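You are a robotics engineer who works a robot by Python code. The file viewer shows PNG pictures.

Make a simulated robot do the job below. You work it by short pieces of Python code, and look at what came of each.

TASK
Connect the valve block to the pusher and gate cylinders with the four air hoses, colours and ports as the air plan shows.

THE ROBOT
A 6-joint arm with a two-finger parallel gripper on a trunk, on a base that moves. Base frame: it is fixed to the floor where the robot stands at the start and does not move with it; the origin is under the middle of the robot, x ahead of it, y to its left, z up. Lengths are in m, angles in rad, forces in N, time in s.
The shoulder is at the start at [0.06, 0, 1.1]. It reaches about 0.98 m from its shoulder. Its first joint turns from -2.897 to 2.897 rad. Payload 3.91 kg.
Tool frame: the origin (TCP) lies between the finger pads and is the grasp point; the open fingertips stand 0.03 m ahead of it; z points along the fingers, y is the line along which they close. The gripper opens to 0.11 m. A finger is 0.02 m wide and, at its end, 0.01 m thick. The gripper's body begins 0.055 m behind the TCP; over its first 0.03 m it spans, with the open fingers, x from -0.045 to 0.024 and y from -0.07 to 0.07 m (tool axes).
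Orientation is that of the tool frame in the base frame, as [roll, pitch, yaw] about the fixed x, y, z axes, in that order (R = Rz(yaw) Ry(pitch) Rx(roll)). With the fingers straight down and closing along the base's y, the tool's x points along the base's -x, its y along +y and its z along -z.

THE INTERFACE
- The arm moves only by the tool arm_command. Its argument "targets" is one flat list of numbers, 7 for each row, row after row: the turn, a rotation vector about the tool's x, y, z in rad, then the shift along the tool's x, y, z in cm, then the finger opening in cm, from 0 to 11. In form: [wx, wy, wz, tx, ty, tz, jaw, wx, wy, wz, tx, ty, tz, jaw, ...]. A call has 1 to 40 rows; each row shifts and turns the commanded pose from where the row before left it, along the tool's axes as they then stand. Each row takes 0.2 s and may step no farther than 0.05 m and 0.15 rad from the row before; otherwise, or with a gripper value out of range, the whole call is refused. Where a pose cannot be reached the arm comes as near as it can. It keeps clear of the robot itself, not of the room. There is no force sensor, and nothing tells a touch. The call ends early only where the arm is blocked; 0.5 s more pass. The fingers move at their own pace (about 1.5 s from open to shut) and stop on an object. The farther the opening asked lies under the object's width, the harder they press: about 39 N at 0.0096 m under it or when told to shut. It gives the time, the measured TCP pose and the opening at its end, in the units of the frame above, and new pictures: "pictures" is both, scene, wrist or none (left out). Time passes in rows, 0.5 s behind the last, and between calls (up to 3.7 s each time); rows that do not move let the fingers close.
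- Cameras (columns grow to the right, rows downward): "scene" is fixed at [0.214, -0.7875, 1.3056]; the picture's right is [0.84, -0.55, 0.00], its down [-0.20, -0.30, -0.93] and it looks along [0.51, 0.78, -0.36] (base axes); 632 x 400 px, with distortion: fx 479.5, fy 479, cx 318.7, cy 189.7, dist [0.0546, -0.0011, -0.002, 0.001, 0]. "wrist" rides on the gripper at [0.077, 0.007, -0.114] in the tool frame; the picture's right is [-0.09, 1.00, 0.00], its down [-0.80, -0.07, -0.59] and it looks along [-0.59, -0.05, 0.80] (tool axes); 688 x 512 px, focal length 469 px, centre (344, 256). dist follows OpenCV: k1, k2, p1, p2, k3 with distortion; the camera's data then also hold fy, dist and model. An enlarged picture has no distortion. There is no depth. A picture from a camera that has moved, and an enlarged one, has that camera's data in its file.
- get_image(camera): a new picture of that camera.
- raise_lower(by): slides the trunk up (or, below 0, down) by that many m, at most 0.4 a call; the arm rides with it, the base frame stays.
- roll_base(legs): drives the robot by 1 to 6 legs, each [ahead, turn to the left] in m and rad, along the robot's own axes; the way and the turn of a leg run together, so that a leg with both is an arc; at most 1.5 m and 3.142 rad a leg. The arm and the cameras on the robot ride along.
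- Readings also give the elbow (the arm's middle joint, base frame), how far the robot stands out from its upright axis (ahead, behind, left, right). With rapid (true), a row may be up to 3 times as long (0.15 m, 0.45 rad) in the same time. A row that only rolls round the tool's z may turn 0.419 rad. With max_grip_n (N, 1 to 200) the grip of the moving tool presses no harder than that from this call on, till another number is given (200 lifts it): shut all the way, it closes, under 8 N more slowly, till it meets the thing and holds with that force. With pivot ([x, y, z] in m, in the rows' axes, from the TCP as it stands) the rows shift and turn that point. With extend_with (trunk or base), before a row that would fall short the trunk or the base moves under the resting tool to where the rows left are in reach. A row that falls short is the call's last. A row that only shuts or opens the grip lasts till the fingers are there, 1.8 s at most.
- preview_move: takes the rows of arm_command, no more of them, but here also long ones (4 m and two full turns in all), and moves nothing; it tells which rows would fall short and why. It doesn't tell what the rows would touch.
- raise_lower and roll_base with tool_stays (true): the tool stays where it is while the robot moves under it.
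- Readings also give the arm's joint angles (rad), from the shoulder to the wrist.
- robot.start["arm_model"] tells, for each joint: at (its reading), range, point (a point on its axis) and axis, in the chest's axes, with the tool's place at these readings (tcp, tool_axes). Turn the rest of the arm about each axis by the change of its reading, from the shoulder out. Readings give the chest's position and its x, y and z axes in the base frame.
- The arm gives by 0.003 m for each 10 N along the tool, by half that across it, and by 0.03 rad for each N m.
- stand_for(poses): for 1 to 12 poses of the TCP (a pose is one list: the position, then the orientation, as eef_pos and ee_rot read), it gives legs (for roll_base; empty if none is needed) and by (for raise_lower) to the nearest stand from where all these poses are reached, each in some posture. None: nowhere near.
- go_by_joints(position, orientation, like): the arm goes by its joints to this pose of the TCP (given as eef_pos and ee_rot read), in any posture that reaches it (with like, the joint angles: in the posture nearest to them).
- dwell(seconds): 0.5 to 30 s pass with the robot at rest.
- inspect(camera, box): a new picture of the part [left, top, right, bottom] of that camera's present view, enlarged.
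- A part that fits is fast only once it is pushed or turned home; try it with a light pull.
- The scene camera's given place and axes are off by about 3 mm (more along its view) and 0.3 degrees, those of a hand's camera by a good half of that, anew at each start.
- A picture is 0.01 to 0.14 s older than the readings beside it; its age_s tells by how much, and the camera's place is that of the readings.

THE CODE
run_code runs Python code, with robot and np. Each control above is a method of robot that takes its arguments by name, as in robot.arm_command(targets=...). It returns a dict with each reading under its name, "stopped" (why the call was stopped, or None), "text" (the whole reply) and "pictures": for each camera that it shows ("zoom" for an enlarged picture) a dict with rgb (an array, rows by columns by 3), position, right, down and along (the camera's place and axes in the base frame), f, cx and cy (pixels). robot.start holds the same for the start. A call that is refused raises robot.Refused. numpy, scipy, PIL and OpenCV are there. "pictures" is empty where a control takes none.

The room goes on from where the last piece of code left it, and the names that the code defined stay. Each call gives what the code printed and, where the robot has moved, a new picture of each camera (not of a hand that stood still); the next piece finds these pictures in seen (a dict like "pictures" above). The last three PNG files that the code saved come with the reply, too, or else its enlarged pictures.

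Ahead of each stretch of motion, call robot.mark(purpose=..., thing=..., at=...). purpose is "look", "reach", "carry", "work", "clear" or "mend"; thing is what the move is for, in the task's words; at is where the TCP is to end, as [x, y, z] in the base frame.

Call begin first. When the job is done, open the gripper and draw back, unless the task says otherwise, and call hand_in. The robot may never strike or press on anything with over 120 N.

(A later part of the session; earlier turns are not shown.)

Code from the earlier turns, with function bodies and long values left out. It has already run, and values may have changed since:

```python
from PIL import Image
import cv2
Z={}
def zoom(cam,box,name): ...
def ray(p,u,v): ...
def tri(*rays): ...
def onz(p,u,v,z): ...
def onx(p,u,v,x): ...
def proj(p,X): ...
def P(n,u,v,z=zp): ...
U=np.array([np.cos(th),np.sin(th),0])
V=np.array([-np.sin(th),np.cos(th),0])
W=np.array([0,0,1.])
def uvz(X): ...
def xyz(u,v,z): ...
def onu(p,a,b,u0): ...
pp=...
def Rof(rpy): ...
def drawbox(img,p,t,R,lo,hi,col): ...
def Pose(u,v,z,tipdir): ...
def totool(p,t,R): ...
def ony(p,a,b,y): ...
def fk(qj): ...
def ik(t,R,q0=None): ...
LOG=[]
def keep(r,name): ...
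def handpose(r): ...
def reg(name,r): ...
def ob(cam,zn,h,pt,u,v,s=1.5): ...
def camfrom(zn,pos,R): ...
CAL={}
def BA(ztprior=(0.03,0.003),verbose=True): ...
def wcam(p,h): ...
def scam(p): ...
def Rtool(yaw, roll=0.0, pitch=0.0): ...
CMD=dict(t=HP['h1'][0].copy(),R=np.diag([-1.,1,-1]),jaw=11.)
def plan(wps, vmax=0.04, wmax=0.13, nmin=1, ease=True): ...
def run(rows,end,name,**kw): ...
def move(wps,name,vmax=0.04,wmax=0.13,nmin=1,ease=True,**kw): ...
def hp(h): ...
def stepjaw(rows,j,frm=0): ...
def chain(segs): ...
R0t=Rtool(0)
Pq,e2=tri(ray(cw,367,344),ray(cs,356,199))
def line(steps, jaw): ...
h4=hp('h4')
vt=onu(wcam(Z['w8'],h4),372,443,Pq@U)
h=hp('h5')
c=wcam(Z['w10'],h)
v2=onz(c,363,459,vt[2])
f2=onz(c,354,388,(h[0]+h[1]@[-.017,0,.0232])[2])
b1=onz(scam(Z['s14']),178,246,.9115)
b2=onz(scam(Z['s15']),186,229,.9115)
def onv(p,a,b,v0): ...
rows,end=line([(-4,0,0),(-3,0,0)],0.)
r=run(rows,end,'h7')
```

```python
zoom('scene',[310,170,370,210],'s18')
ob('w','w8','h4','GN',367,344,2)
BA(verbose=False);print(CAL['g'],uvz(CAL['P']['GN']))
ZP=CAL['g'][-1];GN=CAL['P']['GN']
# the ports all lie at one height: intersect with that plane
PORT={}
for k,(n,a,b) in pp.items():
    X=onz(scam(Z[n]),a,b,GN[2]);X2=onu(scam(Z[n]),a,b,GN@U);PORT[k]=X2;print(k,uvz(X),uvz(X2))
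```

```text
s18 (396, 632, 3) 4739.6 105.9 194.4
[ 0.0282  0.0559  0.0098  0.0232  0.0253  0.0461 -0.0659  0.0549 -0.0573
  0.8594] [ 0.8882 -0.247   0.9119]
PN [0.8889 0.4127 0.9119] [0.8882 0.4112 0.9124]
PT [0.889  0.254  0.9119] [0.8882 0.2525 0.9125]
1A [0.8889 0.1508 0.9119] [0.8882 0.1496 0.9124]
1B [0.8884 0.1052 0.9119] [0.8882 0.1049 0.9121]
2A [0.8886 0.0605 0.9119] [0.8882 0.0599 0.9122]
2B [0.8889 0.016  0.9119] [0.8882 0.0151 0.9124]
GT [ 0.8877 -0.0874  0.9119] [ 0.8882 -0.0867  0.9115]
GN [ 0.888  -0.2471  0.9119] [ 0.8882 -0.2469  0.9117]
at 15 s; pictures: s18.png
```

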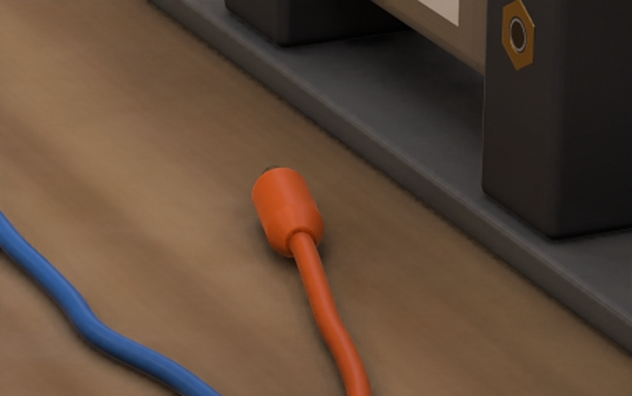

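```python
for k,v in dict(PN=.413,PT=.253,GT=-.087,GN=-.247).items(): PORT[k]=xyz(.8885,v,.9118)
for k,v in {'1A':.1505,'1B':.1055,'2A':.0605,'2B':.0155}.items(): PORT[k]=xyz(.8885,v,.9118)
c=scam(Z['s18'])
b=onz(c,301,241,ZP);t=onz(c,272,176,ZP);d=uvz(t-b);print(uvz(b),uvz(t),np.linalg.norm(d),np.degrees(np.arctan2(d[1],d[0])))
def drawplug(img,c,face,dirv,col=(0,255,0)):
    dirv=dirv/np.linalg.norm(dirv);a=np.cross(dirv,W);a/=np.linalg.norm(a);b=np.cross(a,dirv)
    for s,rad in[(0,.0075),(-.026,.0075),(-.035,.004),(.013,.003)]:
        pts=np.array([proj(c,face+dirv*s+rad*(np.cos(k)*a+np.sin(k)*b)) for k in np.linspace(0,2*np.pi,33)])
        cv2.polylines(img,[np.round(pts*16).astype(np.int32)],False,col,1,cv2.LINE_AA,4)
d=(t-b)/np.linalg.norm(t-b);img=c['rgb'].copy();drawplug(img,c,b+d*0.035,d)
Image.fromarray(cv2.resize(img[120:300,190:400],None,fx=3,fy=3,interpolation=cv2.INTER_CUBIC)).save('o.png')
```

```text
[0.8356 0.2665 0.8594] [0.8486 0.3116 0.8594] 0.04694019094100891 73.91272697696621
at 15 s; pictures: o.png
```

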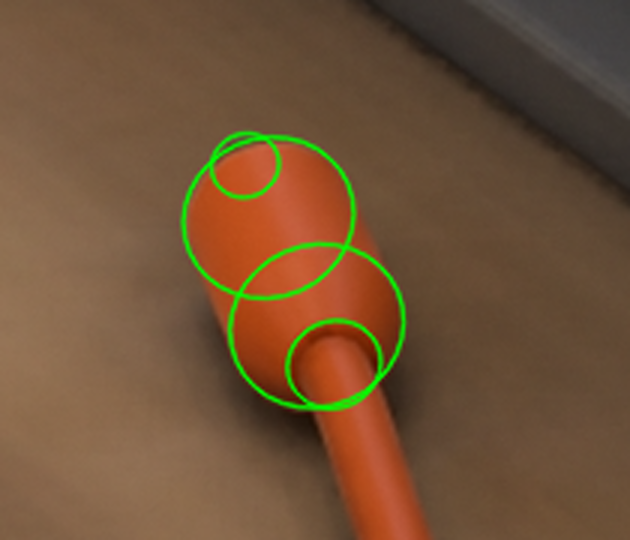

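```python
def hdir(yaw): a=np.radians(yaw);return np.cos(a)*U+np.sin(a)*V
Gc=b+d*0.0195;yaw=74
Rg=Rtool(yaw,8);print(uvz(Rg[:,2]),uvz(Rg[:,1]))
G=Gc+Rg[:,1]*0.005-Rg[:,2]*(0.028-0.003);Hh=G-Rg[:,2]*0.04
print(uvz(G),uvz(Hh))
c0=uvz(CMD['t'])
robot.mark(purpose='clear',thing='orange hose plug in gate nose port',at=[float(x) for x in xyz(c0[0]-.008,c0[1],.97)])
rows1,end1=chain([(None,3.0,{})])
wps=[(xyz(c0[0]-.008,c0[1],.97),CMD['R']),(xyz(.835,c0[1]+.08,.995),Rtool(10,1)),(xyz(.82,.22,.985),Rtool(66,7)),(Hh,Rg)]
rows,end=chain([(None,3.0,{}),(wps,3.0,dict(vmax=.042))])
print(rows)
```

```text
[ 0.1338 -0.0384 -0.9903] [-0.9519  0.273  -0.1392]
[0.8329 0.2875 0.8835] [0.8275 0.2891 0.9231]
[[ 0.      0.      0.      0.      0.      0.      3.    ]
 [ 0.      0.      0.      0.302  -0.     -1.7227  3.    ]
 [ 0.0016 -0.0001 -0.0159  0.7216  0.1245 -2.1893  3.    ]
 [ 0.0073 -0.0006 -0.0732  1.2954  2.9606 -1.4327  3.    ]
 [ 0.0073 -0.0006 -0.0732  0.6662  4.3865 -0.7215  3.    ]
 [ 0.0088 -0.0055 -0.0895 -0.2698  3.58   -0.0701  3.    ]
 [ 0.0092 -0.0065 -0.0928 -0.6722  3.6496 -0.0727  3.    ]
 [ 0.0092 -0.0065 -0.0928 -1.0774  3.67   -0.0884  3.    ]
 [ 0.0092 -0.0065 -0.0928 -1.4714  3.6049 -0.0983  3.    ]
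 [ 0.0092 -0.0065 -0.0928 -1.838   3.459  -0.1011  3.    ]
 [ 0.0092 -0.0065 -0.0928 -2.1623  3.2399 -0.096   3.    ]
 [ 0.0092 -0.0065 -0.0928 -2.4309  2.9574 -0.0822  3.    ]
 [ 0.0092 -0.0065 -0.0928 -2.6317  2.6233 -0.0595  3.    ]
 [ 0.0092 -0.0065 -0.0928 -2.7553  2.2515 -0.0278  3.    ]
 [ 0.0092 -0.0065 -0.0928 -2.7941  1.8572  0.0126  3.    ]
 [ 0.0084 -0.0067 -0.0806 -2.7492  1.457   0.2153  3.    ]
 [ 0.0069 -0.0072 -0.0549 -2.6873  1.1268  2.0768  3.    ]
 [ 0.0055 -0.0058 -0.0439 -2.088   0.7446  2.4586  3.    ]
 [ 0.0028 -0.0029 -0.022  -1.028   0.3191  1.1985  3.    ]]
at 15 s; pictures: none, as the robot has not moved
```

```python
def release(name,what,jaw=3.0,up=0.04,back=0.008):
    c0=uvz(CMD['t']);tgt=xyz(c0[0]-back,c0[1],c0[2]+up)
    robot.mark(purpose='clear',thing=what,at=[float(x) for x in tgt])
    rows,end=chain([(None,jaw,{}),([(tgt,CMD['R'])],jaw,dict(nmin=2))])
    return run(rows,end,name)
r=release('h8','orange hose plug in gate nose port')
wps=[(xyz(.82,.22,.975),Rtool(66,7)),(Hh,Rg)]
rows,end=chain([(wps,3.0,dict(vmax=.045))])
robot.mark(purpose='reach',thing='free plug of the first orange hose',at=[float(x) for x in G])
r=run(rows,end,'h9')
zoom('wrist',[265,90,440,220],'w14')
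```

```text
h8 rows 3 t 16.4 stopped None open 0.0307 
  cmd [ 0.8619 -0.2475  0.9746] eef-cmd [ 2.6594  0.4198 -1.7193] fk-cmd [ 1.9793  1.8458 -1.5025] dR [-0.0016 -0.003  -0.0016] trunk [0.2126, 0.0007, 1.0991]
h9 rows 15 t 19.9 stopped None open 0.0307 
  cmd [0.8275 0.2891 0.9231] eef-cmd [ 2.7041  0.9022 -0.5708] fk-cmd [ 1.6276  0.7366 -0.4013] dR [-0.003  -0.0009  0.0009] trunk [0.2125, 0.0009, 1.0992]
w14 (512, 688, 3) 1844.2 310.6 653.1
at 20 s; pictures: scene, wrist, w14.png
```

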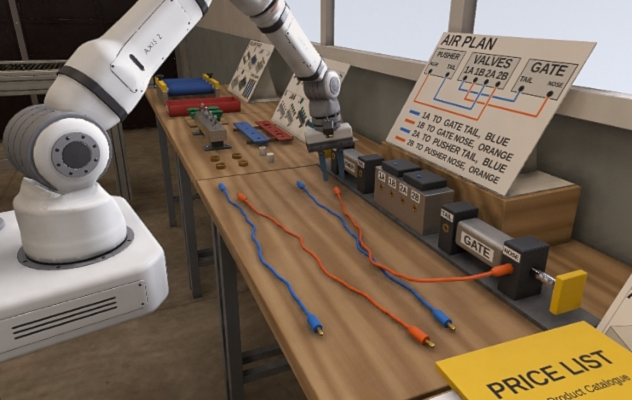

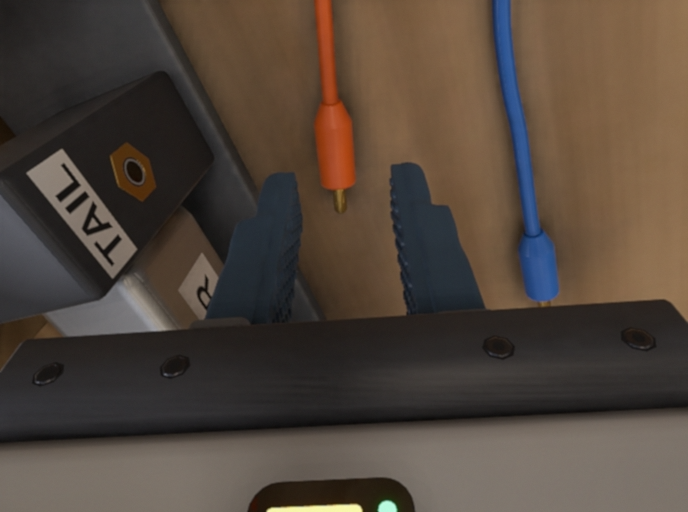

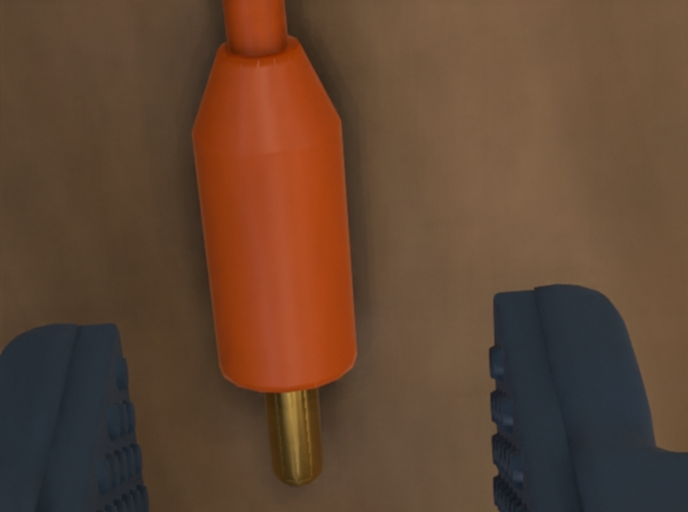

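```python
def plugfrom(c,ball,l,rr):
    # ball: centre of the spigot's round end; l, rr: the shoulders of the body
    A=onz(c,*ball,ZP);L=onz(c,*l,ZP);Rr=onz(c,*rr,ZP);B=(L+Rr)/2;d=A-B;n=np.linalg.norm(d);d/=n;e=uvz(d)
    yaw=np.degrees(np.arctan2(e[1],e[0]));Gc=(A-d*0.0285+B+d*0.0105)/2
    print('ball',uvz(A),'shoulder',uvz(B),'len',round(n,4),'dia',round(np.linalg.norm(L-Rr),4),'yaw',round(yaw,1),'grasp',uvz(Gc))
    return Gc,yaw
Gc,yaw=plugfrom(wcam(Z['w14'],hp('h9')),(297,460),(192,133),(341,121))
zoom('wrist',[80,125,195,210],'w15')
zoom('scene',[300,140,405,206],'s19')
```

```text
ball [0.8493 0.3116 0.8594] shoulder [0.8383 0.2746 0.8594] len 0.0385 dia 0.0152 yaw 73.4 grasp [0.8412 0.2845 0.8594]
w15 (512, 688, 3) 2806.5 1579.4 785.5
s19 (396, 632, 3) 2875.4 113.7 298.0
at 20 s; pictures: w15.png, s19.png
```

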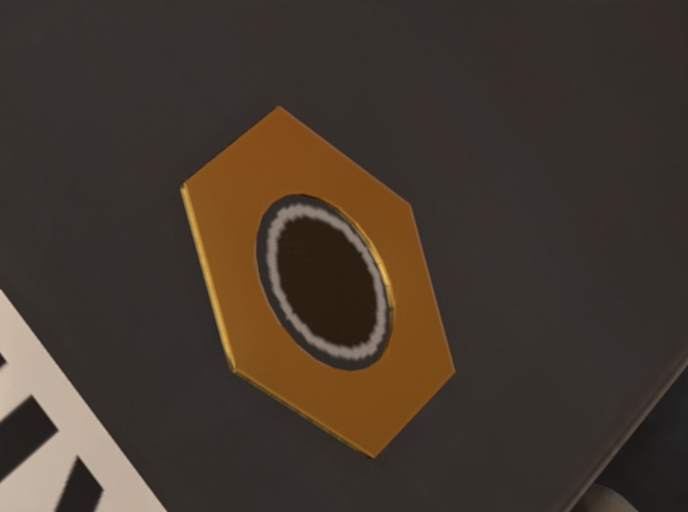

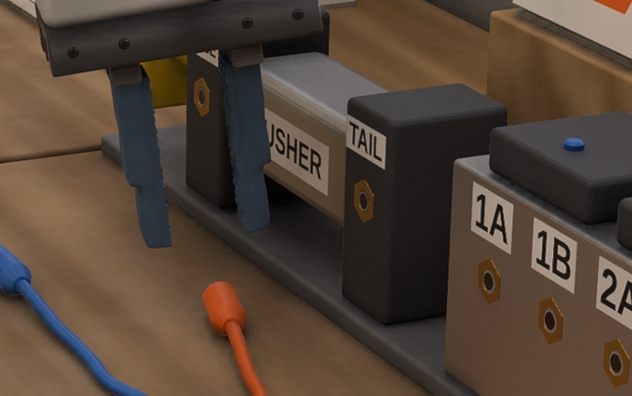

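```python
print('PT',[uvz(x) if i==0 else x for i,x in enumerate(tri(ray(wcam(Z['w15'],hp('h9')),326,282),ray(scam(Z['s19']),363.5,201)))])
def resync(name): CMD['t']=hp(name)[0].copy()
resync('h9')
Rg=Rtool(yaw,8);G=Gc+Rg[:,1]*0.005-Rg[:,2]*(0.028-0.003)
Rg2=Rtool(yaw,5);side=Rtool(yaw)[:,1]
G2=Gc+side*0.009-Rg2[:,2]*(0.028-0.005)
for g,R_ in((G,Rg),(G2,Rg2)):
    print([uvz(g+R_@np.array(L)) for L in([.023,-.055,-.0575],[-.023,-.055,-.0575],[0,.0255,.028])])
rows,end=chain([([(G,Rg)],3.0,dict(nmin=5)),([(G2,Rg2)],3.0,dict(nmin=2)),(None,0.,{})])
robot.mark(purpose='reach',thing='free plug of the first orange hose',at=[float(x) for x in G2])
r=run(rows,end,'h10')
zoom('wrist',[250,135,440,277],'w16')
```

```text
PT [array([0.8892, 0.2539, 0.9118]), [np.float64(0.000180957861688778), np.float64(0.00018095786168862167)]]
[array([0.8711, 0.2516, 0.9481]), array([0.8842, 0.2957, 0.9481]), array([0.8127, 0.293 , 0.8522])]
[array([0.8719, 0.2514, 0.9444]), array([0.885 , 0.2955, 0.9444]), array([0.8087, 0.2941, 0.8522])]
h10 rows 8 t 22.4 stopped None open 0.0134 
  cmd [0.8307 0.2876 0.8823] eef-cmd [-1.536  -0.1515  0.3883] fk-cmd [-2.8603 -0.1206 -1.0334] dR [0.0013 0.0041 0.0008] trunk [0.2126, 0.0008, 1.0991]
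w16 (512, 688, 3) 1691.4 340.4 436.3
at 22 s; pictures: scene, wrist, w16.png
```

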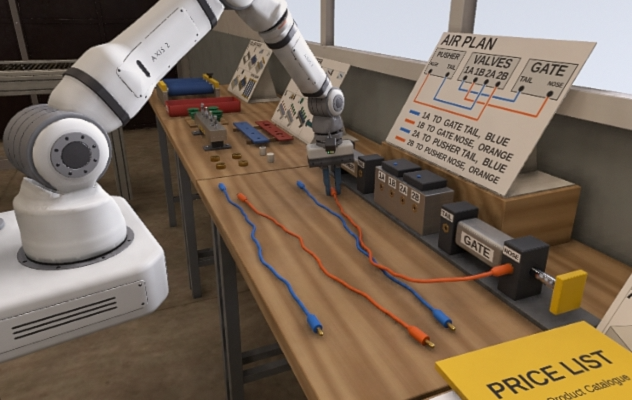

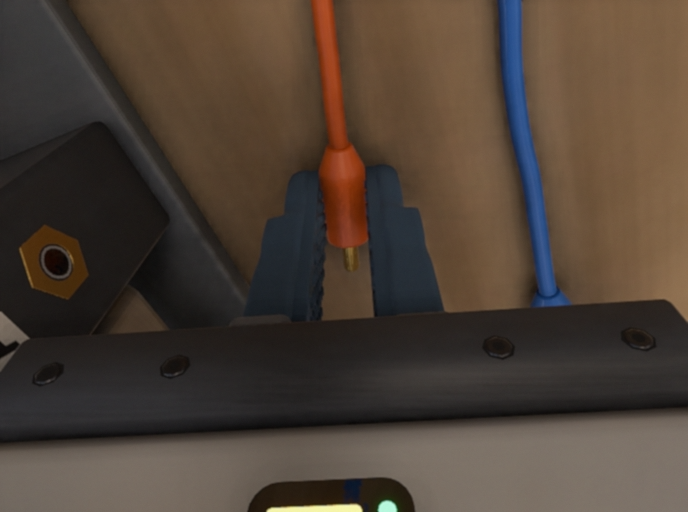

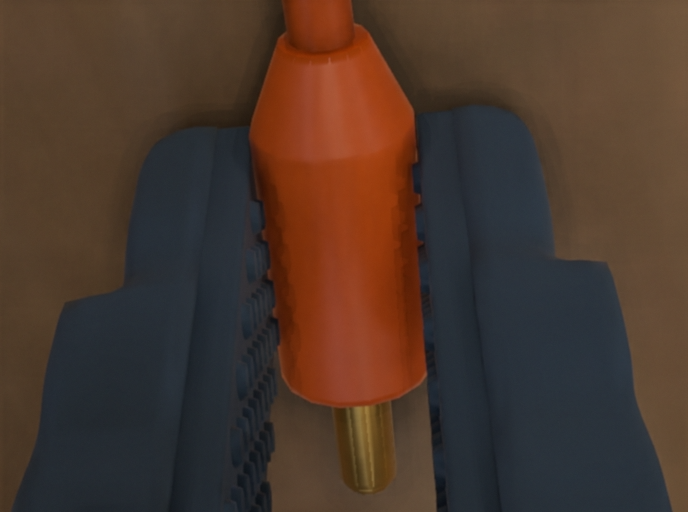

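```python
BALL=np.array([-0.0278,0,0.0232])
def prepose(k,gap=0.013): return PORT[k]-U*gap-R0t@BALL
pre=prepose('1B')
wps=[(xyz(.826,.275,.915),Rtool(66,4)),(xyz(.825,.19,.945),Rtool(32,1)),(xyz(.833,.115,pre[2]+.001),Rtool(4)),(pre,R0t)]
rows,end=chain([(wps,0.,dict(vmax=.03))])
robot.mark(purpose='carry',thing='orange hose plug to valve port 1B',at=[float(x) for x in pre])
r=run(rows,end,'h11')
zoom('wrist',[292,235,407,320],'w17')
zoom('scene',[345,150,450,216],'s20')
```

```text
h11 rows 13 t 25.5 stopped None open 0.0133 
  cmd [0.8477 0.1055 0.935 ] eef-cmd [-1.653  -0.8141 -0.6   ] fk-cmd [-2.223   0.0166 -0.6814] dR [ 0.0006  0.001  -0.0046] trunk [0.2124, 0.0008, 1.0992]
w17 (512, 688, 3) 2806.5 311.1 127.4
s20 (396, 632, 3) 2875.4 -154.7 238.0
at 26 s; pictures: scene, wrist, w17.png, s20.png
```

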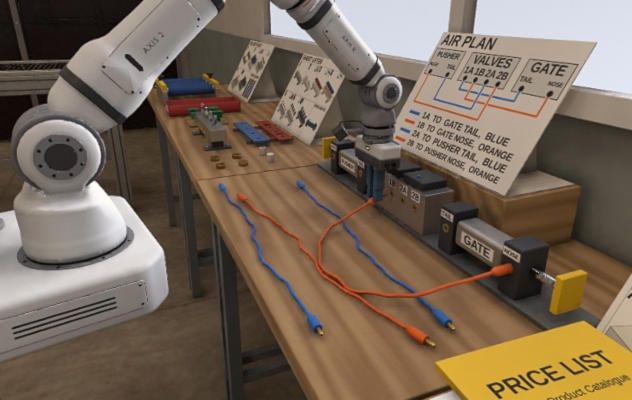

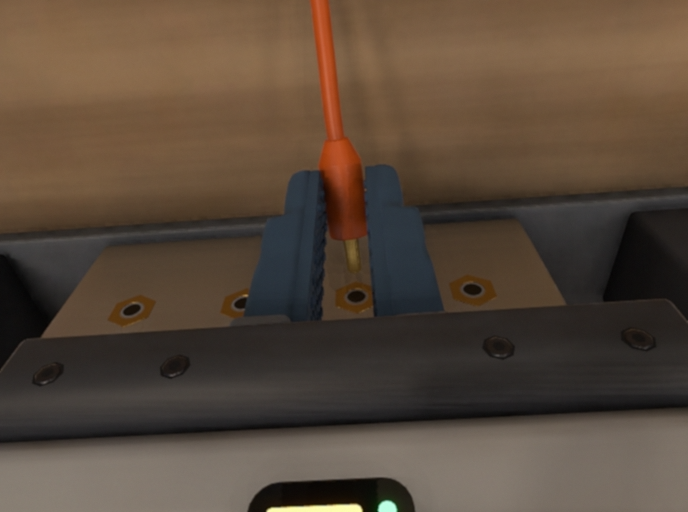

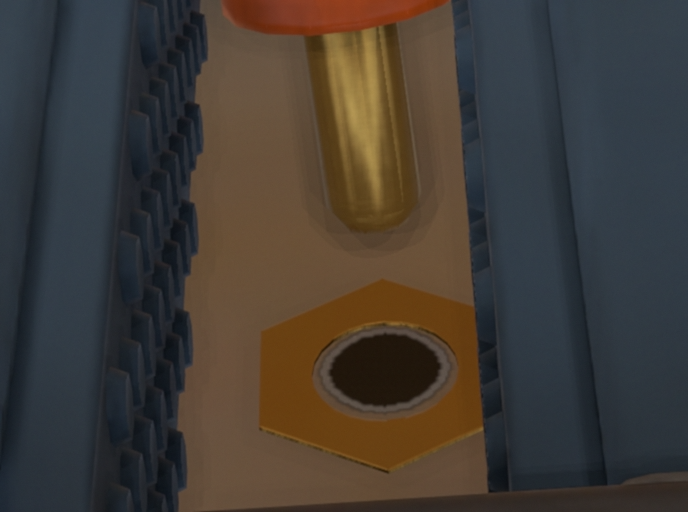

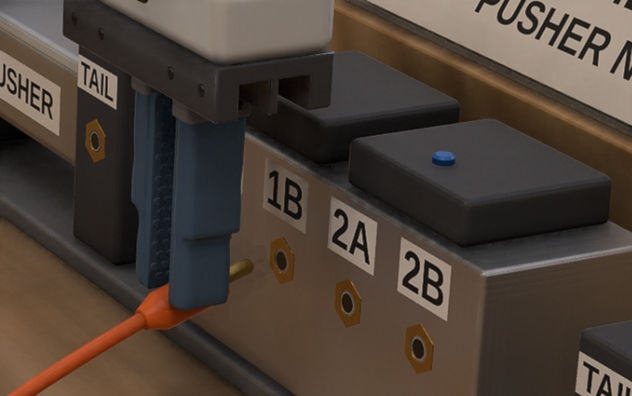

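```python
zoom('wrist',[250,135,440,277],'w18')
zoom('scene',[360,185,400,212],'s21')
```

```text
w18 (512, 688, 3) 1691.4 340.4 436.3
s21 (396, 632, 3) 7034.9 -581.5 68.4
at 26 s; pictures: w18.png, s21.png
```

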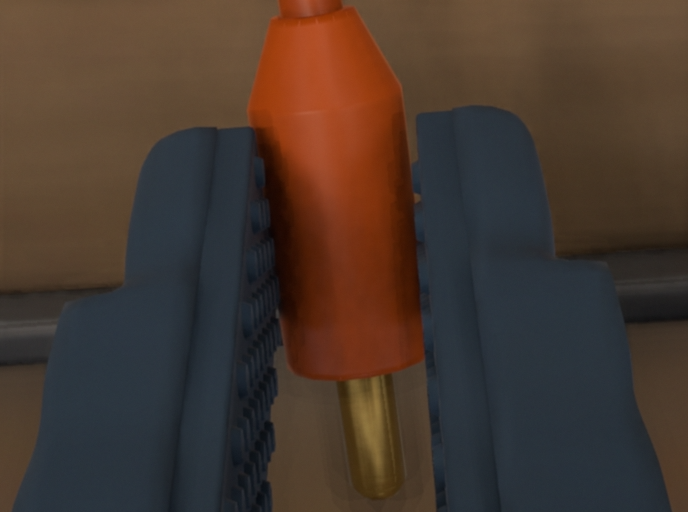

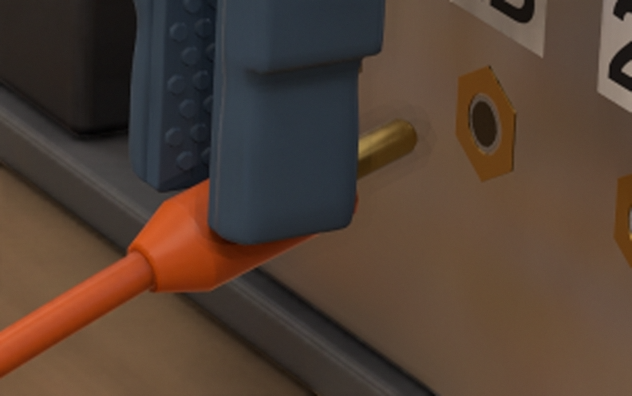

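```python
h=hp('h11');cw=wcam(Z['w18'],h);cs=scam(Z['s21'])
A,e1=tri(ray(cw,377,472),ray(cs,400,137));B,e2=tri(ray(cw,310,12),ray(cs,143,269))
Pq,e3=tri(ray(wcam(Z['w17'],h),385,371),ray(cs,484,123))
print(uvz(A),e1,uvz(B),e2,uvz(Pq),e3);d=uvz(A-B);print(np.linalg.norm(d),'pitch',np.degrees(np.arcsin(d[2]/np.linalg.norm(d))),'yaw',np.degrees(np.arctan2(d[1],d[0])))
print('tool',h[1].T@(A-h[0]),h[1].T@(B-h[0]))
img=cs['rgb'].copy();dd=(A-B)/np.linalg.norm(A-B);drawplug(img,cs,A-dd*0.013,dd);Image.fromarray(img).save('o.png')
img=cw['rgb'].copy();drawplug(img,cw,A-dd*0.013,dd);Image.fromarray(img).save('o2.png')
zoom('scene',[290,190,520,350],'s22')
```

```text
[0.8736 0.1062 0.9116] [np.float64(0.0003591358501426533), np.float64(0.00035913585014279824)] [0.8287 0.1032 0.8987] [np.float64(0.00017847049812224933), np.float64(0.0001784704981221077)] [0.8885 0.1061 0.9118] [np.float64(0.00015116937353667825), np.float64(0.00015116937353655319)]
0.04691148898958734 pitch 16.010988966348936 yaw 3.8154504808742176
tool [-0.0278  0.0011  0.0227] [ 0.0172 -0.0017  0.0357]
s22 (396, 632, 3) 1189.9 104.4 -1.0
at 26 s; pictures: o.png, o2.png, s22.png
```

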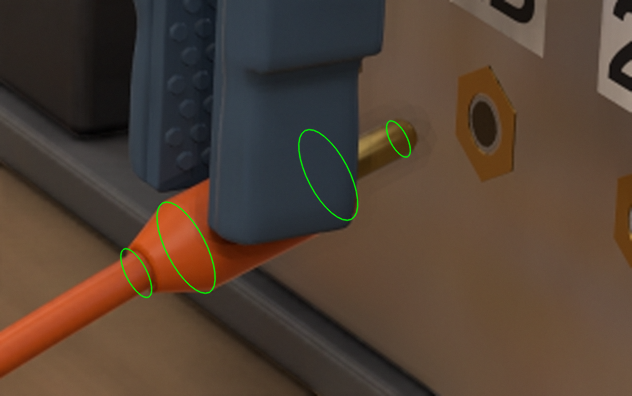

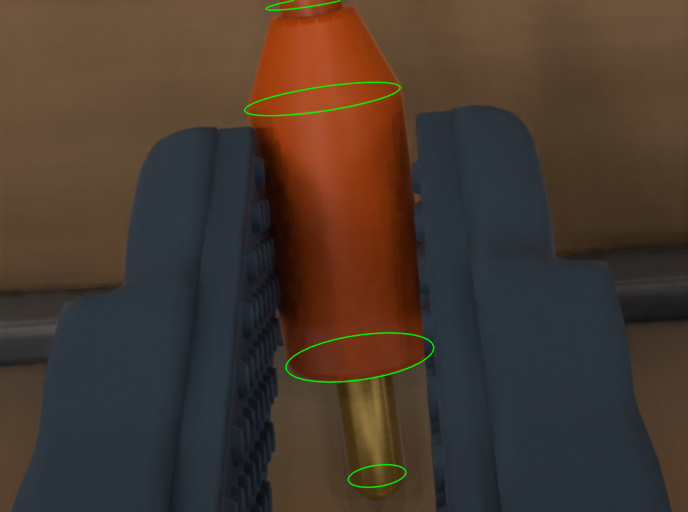

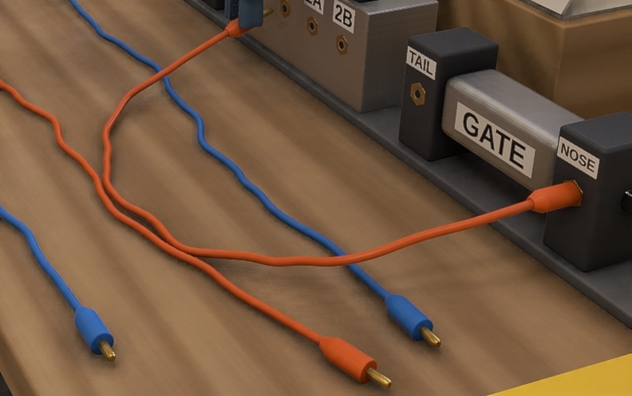

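```python
resync('h11')
tg=xyz(0.826,0.1055,0.8930)
robot.mark(purpose='mend',thing='orange hose plug that slid in the fingers',at=[float(x) for x in tg])
rows,end=chain([([(tg,R0t)],0.,dict(nmin=4)),(None,2.1,{}),([(xyz(0.826,0.1055,0.8825),R0t)],2.1,dict(nmin=2))])
r=run(rows,end,'h12')
zoom('wrist',[250,135,440,277],'w19')
zoom('scene',[345,195,405,235],'s23')
```

```text
h12 rows 7 t 27.8 stopped None open 0.0216 
  cmd [0.826  0.1055 0.8825] eef-cmd [ 0.8746 -2.0938  0.4   ] fk-cmd [0.1098 0.3958 0.4989] dR [ 0.0006  0.001  -0.0046] trunk [0.2125, 0.0008, 1.0991]
w19 (512, 688, 3) 1691.4 340.4 436.3
s23 (396, 632, 3) 4749.7 -240.9 -53.0
at 28 s; pictures: scene, wrist, w19.png, s23.png
```

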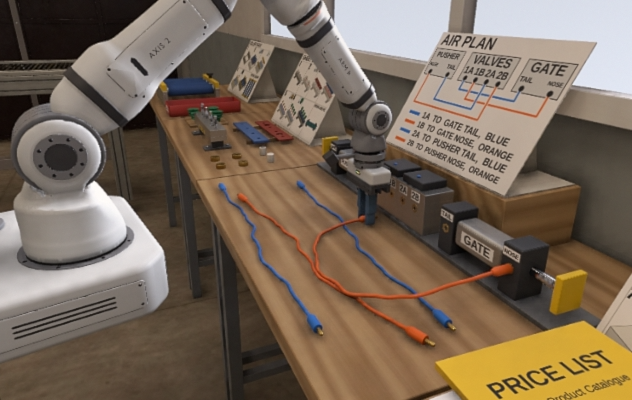

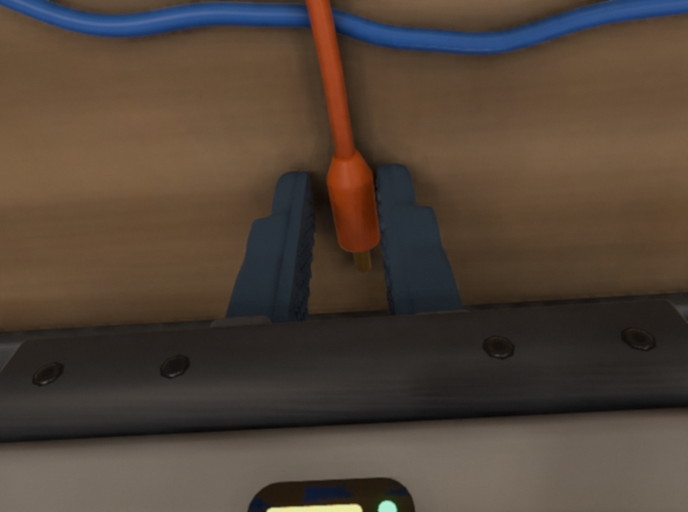

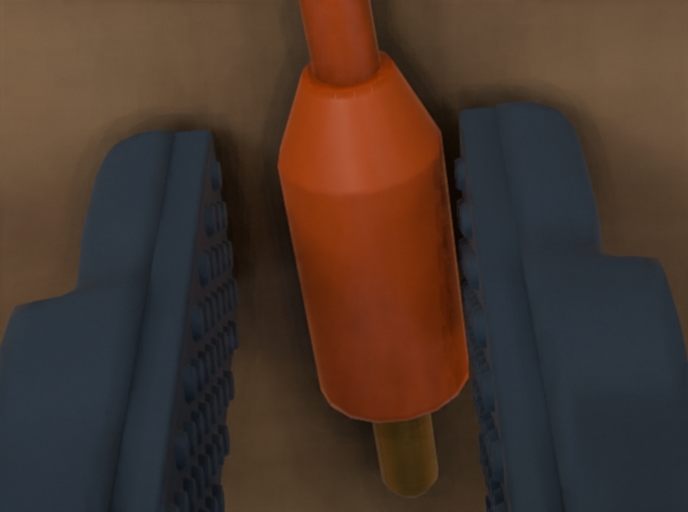

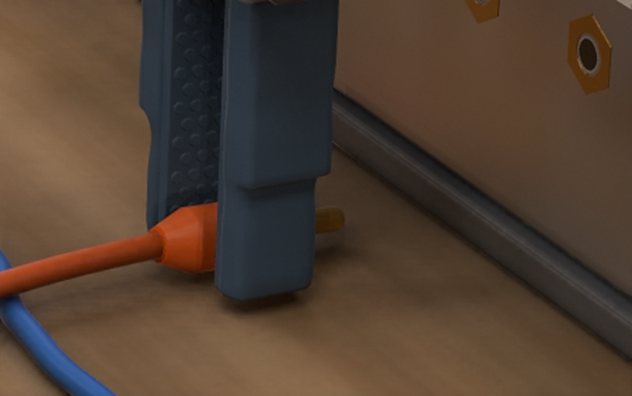

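```python
h=hp('h12');cw=wcam(Z['w19'],h);cs=scam(Z['s23'])
def axis(cw,cs,bw,bs,kw,ks,h):
    A,e1=tri(ray(cw,*bw),ray(cs,*bs));B,e2=tri(ray(cw,*kw),ray(cs,*ks));d=uvz(A-B)
    print('ball',uvz(A),round(1000*e1[0],2),'back',uvz(B),round(1000*e2[0],2),'len',round(np.linalg.norm(d),4),'pitch',round(np.degrees(np.arcsin(d[2]/np.linalg.norm(d))),1),'yaw',round(np.degrees(np.arctan2(d[1],d[0])),1))
    print('  tool',h[1].T@(A-h[0]),h[1].T@(B-h[0]));return A,B
A,B=axis(cw,cs,(409,468),(333,219),(347,73),(160,245),h)
qs=totool(cs,*h);print('near fingertip',ony(qs,238,301,-.0208),ony(qs,308,290,-.0208),ony(qs,217,288,-.0115))
print(uvz(h[0]))
```

```text
ball [0.8553 0.1088 0.8586] 0.25 back [0.8094 0.1058 0.8616] 0.24 len 0.046 pitch -3.8 yaw 3.7
  tool [-0.0287  0.0044  0.0243] [0.0172 0.0017 0.0213]
near fingertip [ 0.0094 -0.0208  0.0266] [-0.0082 -0.0208  0.0272] [ 0.0095 -0.0115  0.0275]
[0.8266 0.1042 0.8829]
at 28 s; pictures: none, as the robot has not moved
```

```python
tg=CMD['t']+xyz(0.0003,0.0025,-0.0028)
rows,end=chain([([(tg,Rtool(2))],2.1,dict(nmin=1)),(None,0.,{})])
r=run(rows,end,'h13')
p=zoom('wrist',[250,135,440,277],'w20')
zoom('scene',[345,195,405,235],'s24')
```

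```text
h13 rows 2 t 28.5 stopped None open 0.0135 
  cmd [0.8263 0.108  0.8797] eef-cmd [-0.0346 -0.0299  1.2   ] fk-cmd [0.8227 0.7102 0.3851] dR [ 0.0016 -0.     -0.0037] trunk [0.2126, 0.0008, 1.0991]
w20 (512, 688, 3) 1691.4 340.4 436.3
s24 (396, 632, 3) 4749.7 -240.9 -53.0
at 29 s; pictures: scene, wrist, w20.png, s24.png
```

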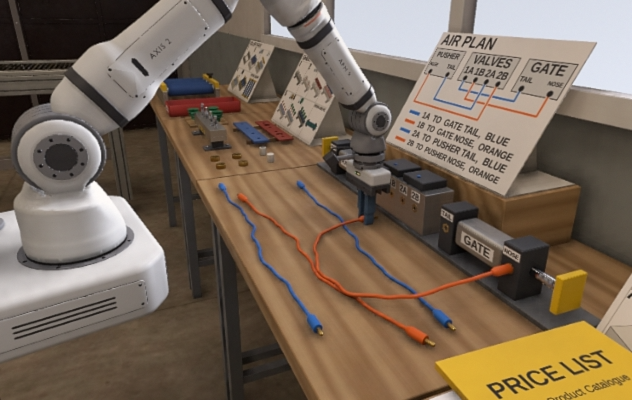

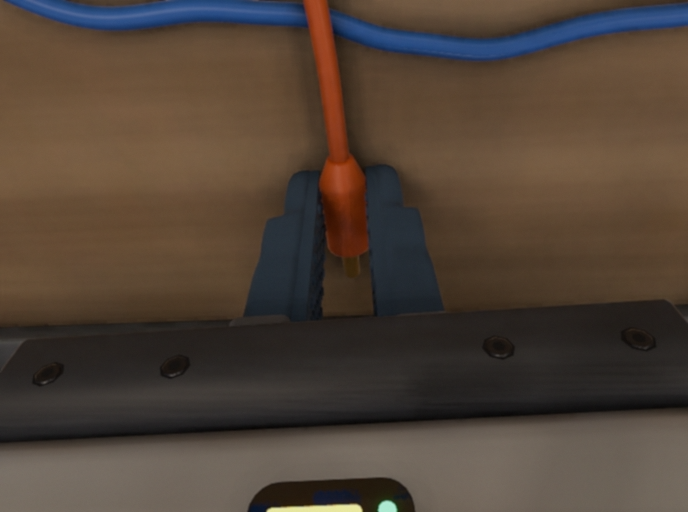

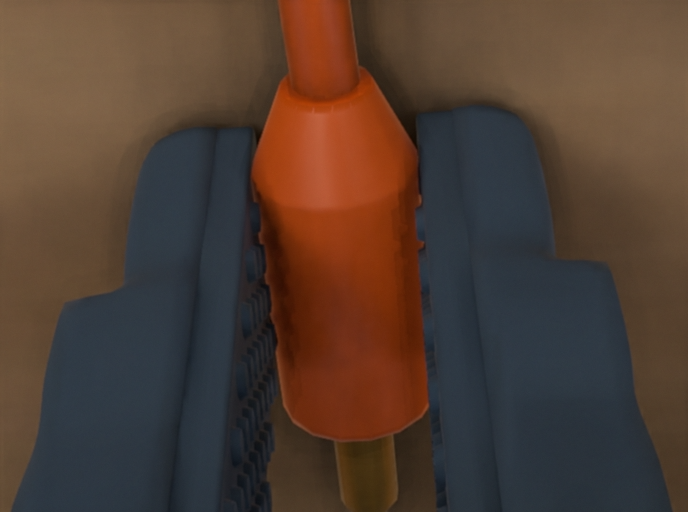

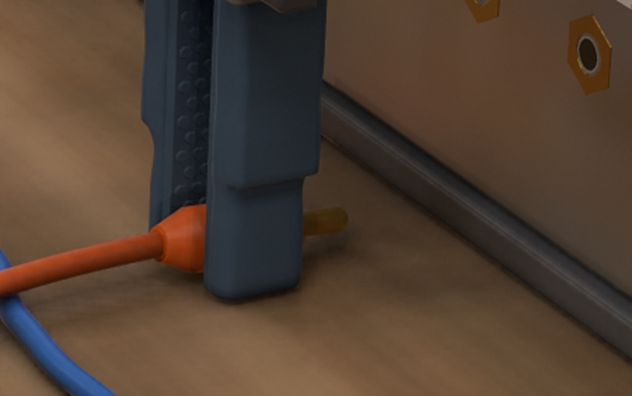

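```python
h=hp('h13');A,B=axis(wcam(Z['w20'],h),scam(Z['s24']),(369,488),(336,219),(325,89),(160,245),h)
def aim(h,A,B,k,gap=0.013):
    # hand pose that puts the held plug level, along U, its ball 'gap' before port k
    a=h[1].T@(A-h[0]);d=h[1].T@(A-B);d/=np.linalg.norm(d)
    pit=np.degrees(np.arctan2(d[2],-d[0]))   # >0: nose toward the fingertips
    R=Rtool(0,0,-pit)
    print('pitch in hand',pit,'plug dir',uvz(R@d))
    return PORT[k]-U*gap-R@a,R
pre,Rp=aim(h,A,B,'1B');print(uvz(pre))
CMD['t']=CMD['t']+xyz(.0003,0,.0005)
wps=[(xyz(.830,.107,.918),Rp),(pre,Rp)]
rows,end=chain([(wps,0.,dict(vmax=.015))])
robot.mark(purpose='carry',thing='orange hose plug to valve port 1B',at=[float(x) for x in pre])
r=run(rows,end,'h14')
zoom('wrist',[292,235,407,320],'w21');zoom('wrist',[250,145,440,287],'w22')
zoom('scene',[360,185,400,212],'s25')
```

```text
ball [0.8563 0.1094 0.858 ] 0.39 back [0.8101 0.1073 0.8609] 0.32 len 0.0464 pitch -3.5 yaw 2.7
  tool [-0.0298  0.0001  0.0226] [ 0.0165 -0.0003  0.0197]
pitch in hand 3.512106862824196 plug dir [1.     0.0088 0.    ]
[0.8444 0.1054 0.9325]
h14 rows 5 t 29.9 stopped None open 0.0134 
  cmd [0.8444 0.1054 0.9325] eef-cmd [-1.269  -0.7118  0.7795] fk-cmd [-0.9252  1.2471 -0.1049] dR [ 0.0017 -0.0017  0.0014] trunk [0.2125, 0.0008, 1.0991]
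w21 (512, 688, 3) 2806.5 311.1 127.4
w22 (512, 688, 3) 1691.4 340.4 400.2
s25 (396, 632, 3) 7034.9 -581.5 68.4
at 30 s; pictures: scene, wrist, w21.png, w22.png, s25.png
```

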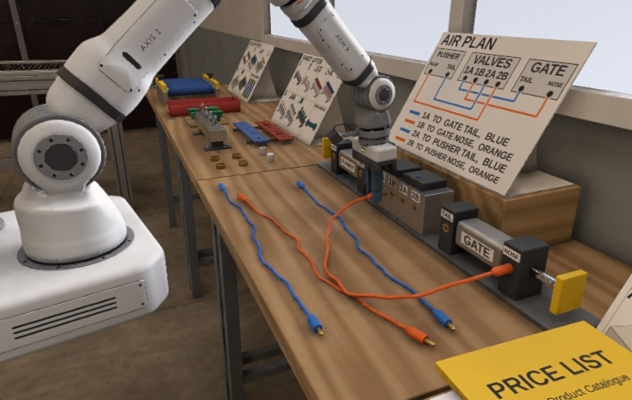

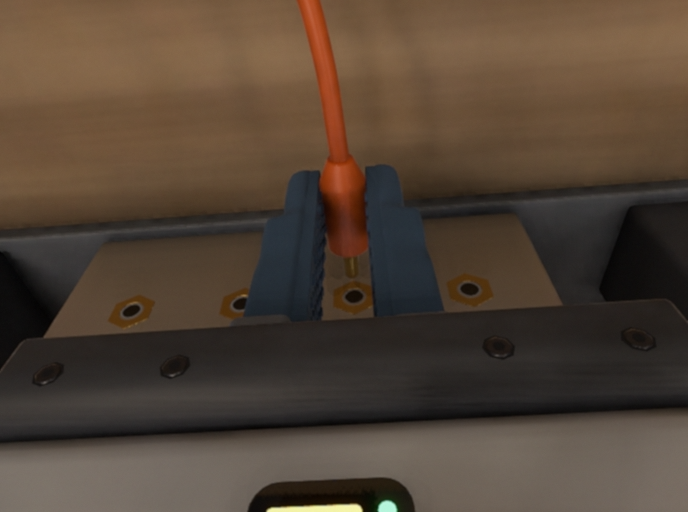

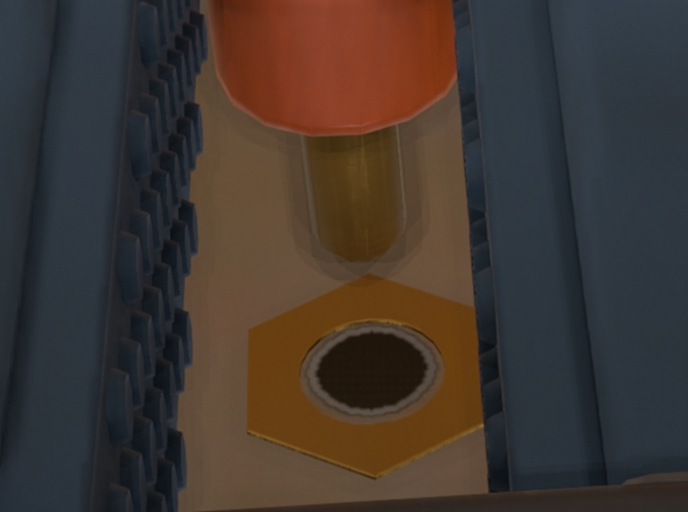

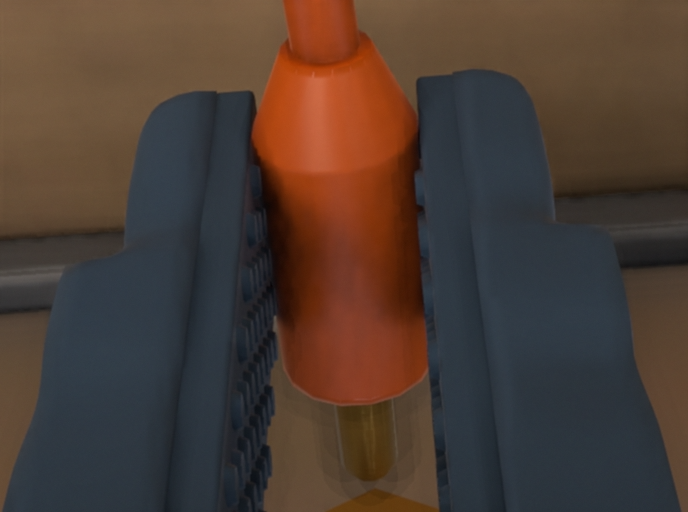

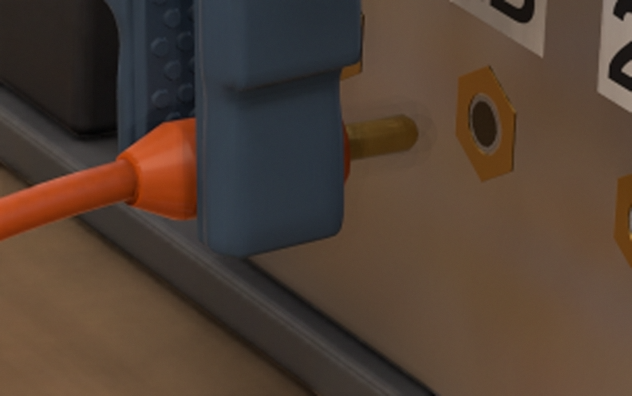

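```python
h=hp('h14');A,B=axis(wcam(Z['w22'],h),scam(Z['s25']),(369,453),(400,132),(324,53),(128,179),h)
def offset(h,zw,zs,bw,bs,pw,ps):
    cw=wcam(Z[zw],h);cs=scam(Z[zs])
    T,e1=tri(ray(cw,*bw),ray(cs,*bs));Pq,e2=tri(ray(cw,*pw),ray(cs,*ps));o=1000*uvz(Pq-T)
    print('ball',uvz(T),round(1000*e1[0],2),'port',uvz(Pq),round(1000*e2[0],2),'port-ball mm',o);return o
o=offset(h,'w21','s25',(358,217),(400,132),(372,372),(484,123))
```

```text
ball [0.8735 0.1055 0.913 ] 0.01 back [0.8271 0.1051 0.9129] 0.26 len 0.0464 pitch 0.1 yaw 0.4
  tool [-0.0289  0.0002  0.0219] [ 0.0174 -0.0002  0.0191]
ball [0.8735 0.1054 0.913 ] 0.05 port [0.888  0.1053 0.9122] 0.05 port-ball mm [14.5444 -0.1685 -0.7857]
at 30 s; pictures: none, as the robot has not moved
```

```python
def insert(o,name,what,over=5.6,R=None):
    tot=o[0]+13+over;first=min(5,o[0]-6);rest=tot-first
    steps=[(first,o[1],o[2])]+[(rest*f,0,0) for f in(.22,.22,.2,.16,.12,.08)]
    rows,end=line(steps,0.)
    robot.mark(purpose='work',thing=what,at=[float(x) for x in end[0]])
    r=run(rows,end,name);print(r['chest axes'][0]);zoom('wrist',[292,205,407,290],name+'z');return r
def pull(name,what,by=7.2):
    rows,end=line([(-4,0,0),(4-by,0,0)],0.)
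    robot.mark(purpose='work',thing=what,at=[float(x) for x in end[0]])
    r=run(rows,end,name);print(r['chest axes'][0]);zoom('wrist',[292,205,407,290],name+'z');return r
r=insert(o,'h15','push orange hose plug into valve port 1B')
```

```text
h15 rows 7 t 31.4 stopped None open 0.0134 
  cmd [0.8775 0.1052 0.9317] eef-cmd [-5.9489  0.4606 -0.7348] fk-cmd [-7.4593  0.0364  0.5025] dR [ 0.0006  0.0113 -0.0006] trunk [0.2094, 0.0003, 1.0995]
[1.0, -0.0002, 0.0016]
h15z (512, 688, 3) 2806.5 311.1 306.9
at 31 s; pictures: scene, wrist, h15z.png
```

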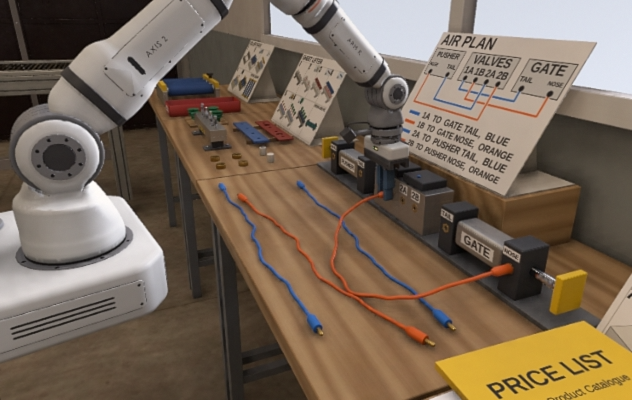

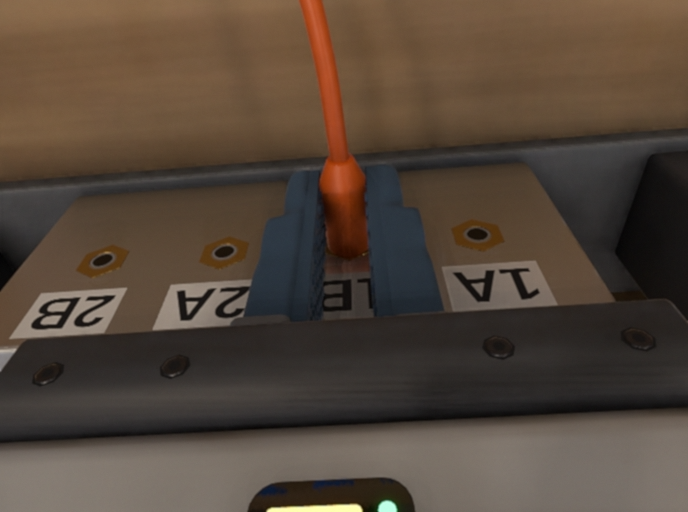

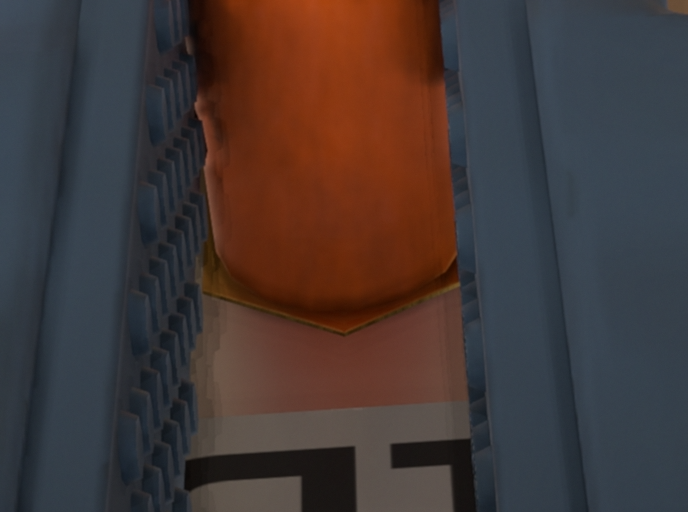

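```python
r=pull('h16','light pull on the plug in valve port 1B',by=7.8)
zoom('scene',[280,175,480,355],'s26')
zoom('scene',[300,245,405,311],'s27')
```

```text
h16 rows 2 t 32.1 stopped None open 0.0134 
  cmd [0.8697 0.1052 0.9317] eef-cmd [ 1.4398  0.4889 -1.2348] fk-cmd [ 2.0508 -0.3993  0.9856] dR [-0.0006 -0.0047  0.0004] trunk [0.2134, -0.0004, 1.101]
[1.0, -0.0002, -0.0004]
h16z (512, 688, 3) 2806.5 311.1 306.9
s26 (396, 632, 3) 1057.7 181.9 32.3
s27 (396, 632, 3) 2879.1 113.5 -331.7
at 32 s; pictures: scene, wrist, h16z.png, s26.png, s27.png
```

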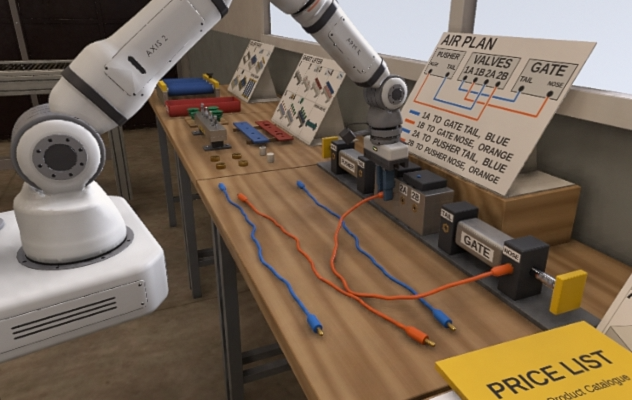

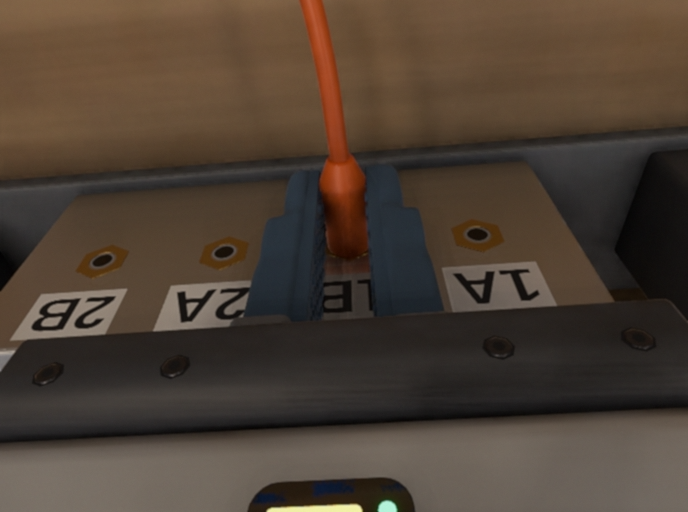

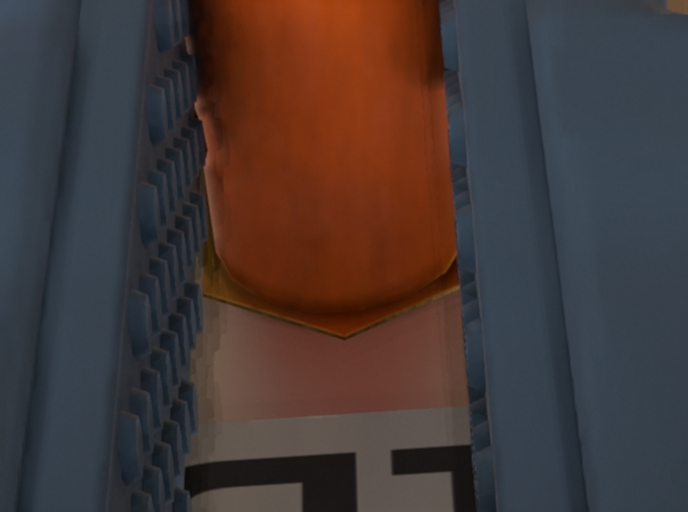

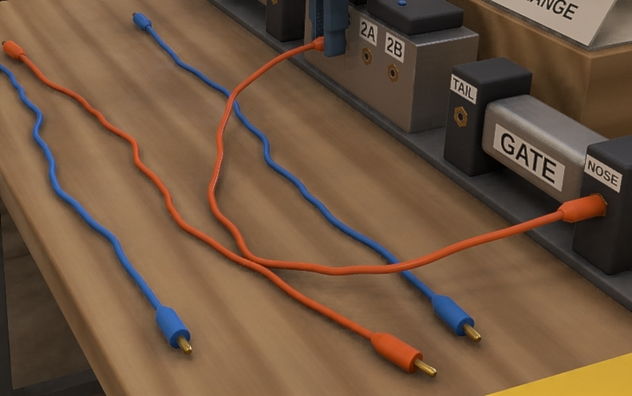

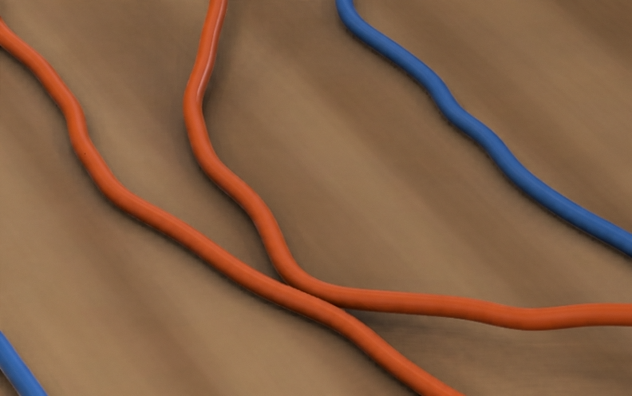

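```python
p=zoom('scene',[275,165,335,205],'s28');c=scam(p)
def sceneplug(zn,back,ball):
    c=scam(Z[zn]);b=onz(c,*back,ZP);t=onz(c,*ball,ZP);d=(t-b);n=np.linalg.norm(d);d/=n;e=uvz(d);yaw=np.degrees(np.arctan2(e[1],e[0]))
    Gc=(b+d*0.0185+t-d*0.0285)/2;print('back',uvz(b),'ball',uvz(t),'len',round(n,4),'yaw',round(yaw,1),'grasp',uvz(Gc));return Gc,yaw
print(sceneplug('s7',(203,245),(139,185)))
cs=scam(seen['scene'])
for a in[(270,157),(261,150),(243,162),(290,140)]: print(uvz(onz(cs,*a,0.86)))
c=scam(Z['s26'])
for a in[(398,268),(330,271),(255,262)]: print([uvz(onz(c,*a,z)) for z in(0.856,.87,.885)])
```

```text
s28 (396, 632, 3) 4739.6 451.3 243.9
back [0.7723 0.3444 0.8594] ball [0.7732 0.3942 0.8594] len 0.0497 yaw 89.0 grasp [0.7727 0.3643 0.8594]
(array([0.8245, 0.2233, 0.8594]), np.float64(88.95656158369478))
[0.7749 0.6365 0.86  ]
[0.7718 0.7222 0.86  ]
[0.6841 0.6189 0.86  ]
[0.9023 0.8035 0.86  ]
[array([ 0.7612, -0.1889,  0.856 ]), array([ 0.7482, -0.2063,  0.87  ]), array([ 0.7343, -0.2249,  0.885 ])]
[array([ 0.7126, -0.1724,  0.856 ]), array([ 0.7011, -0.1903,  0.87  ]), array([ 0.6888, -0.2095,  0.885 ])]
[array([ 0.6669, -0.14  ,  0.856 ]), array([ 0.6568, -0.1589,  0.87  ]), array([ 0.6461, -0.1792,  0.885 ])]
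at 32 s; pictures: s28.png
```

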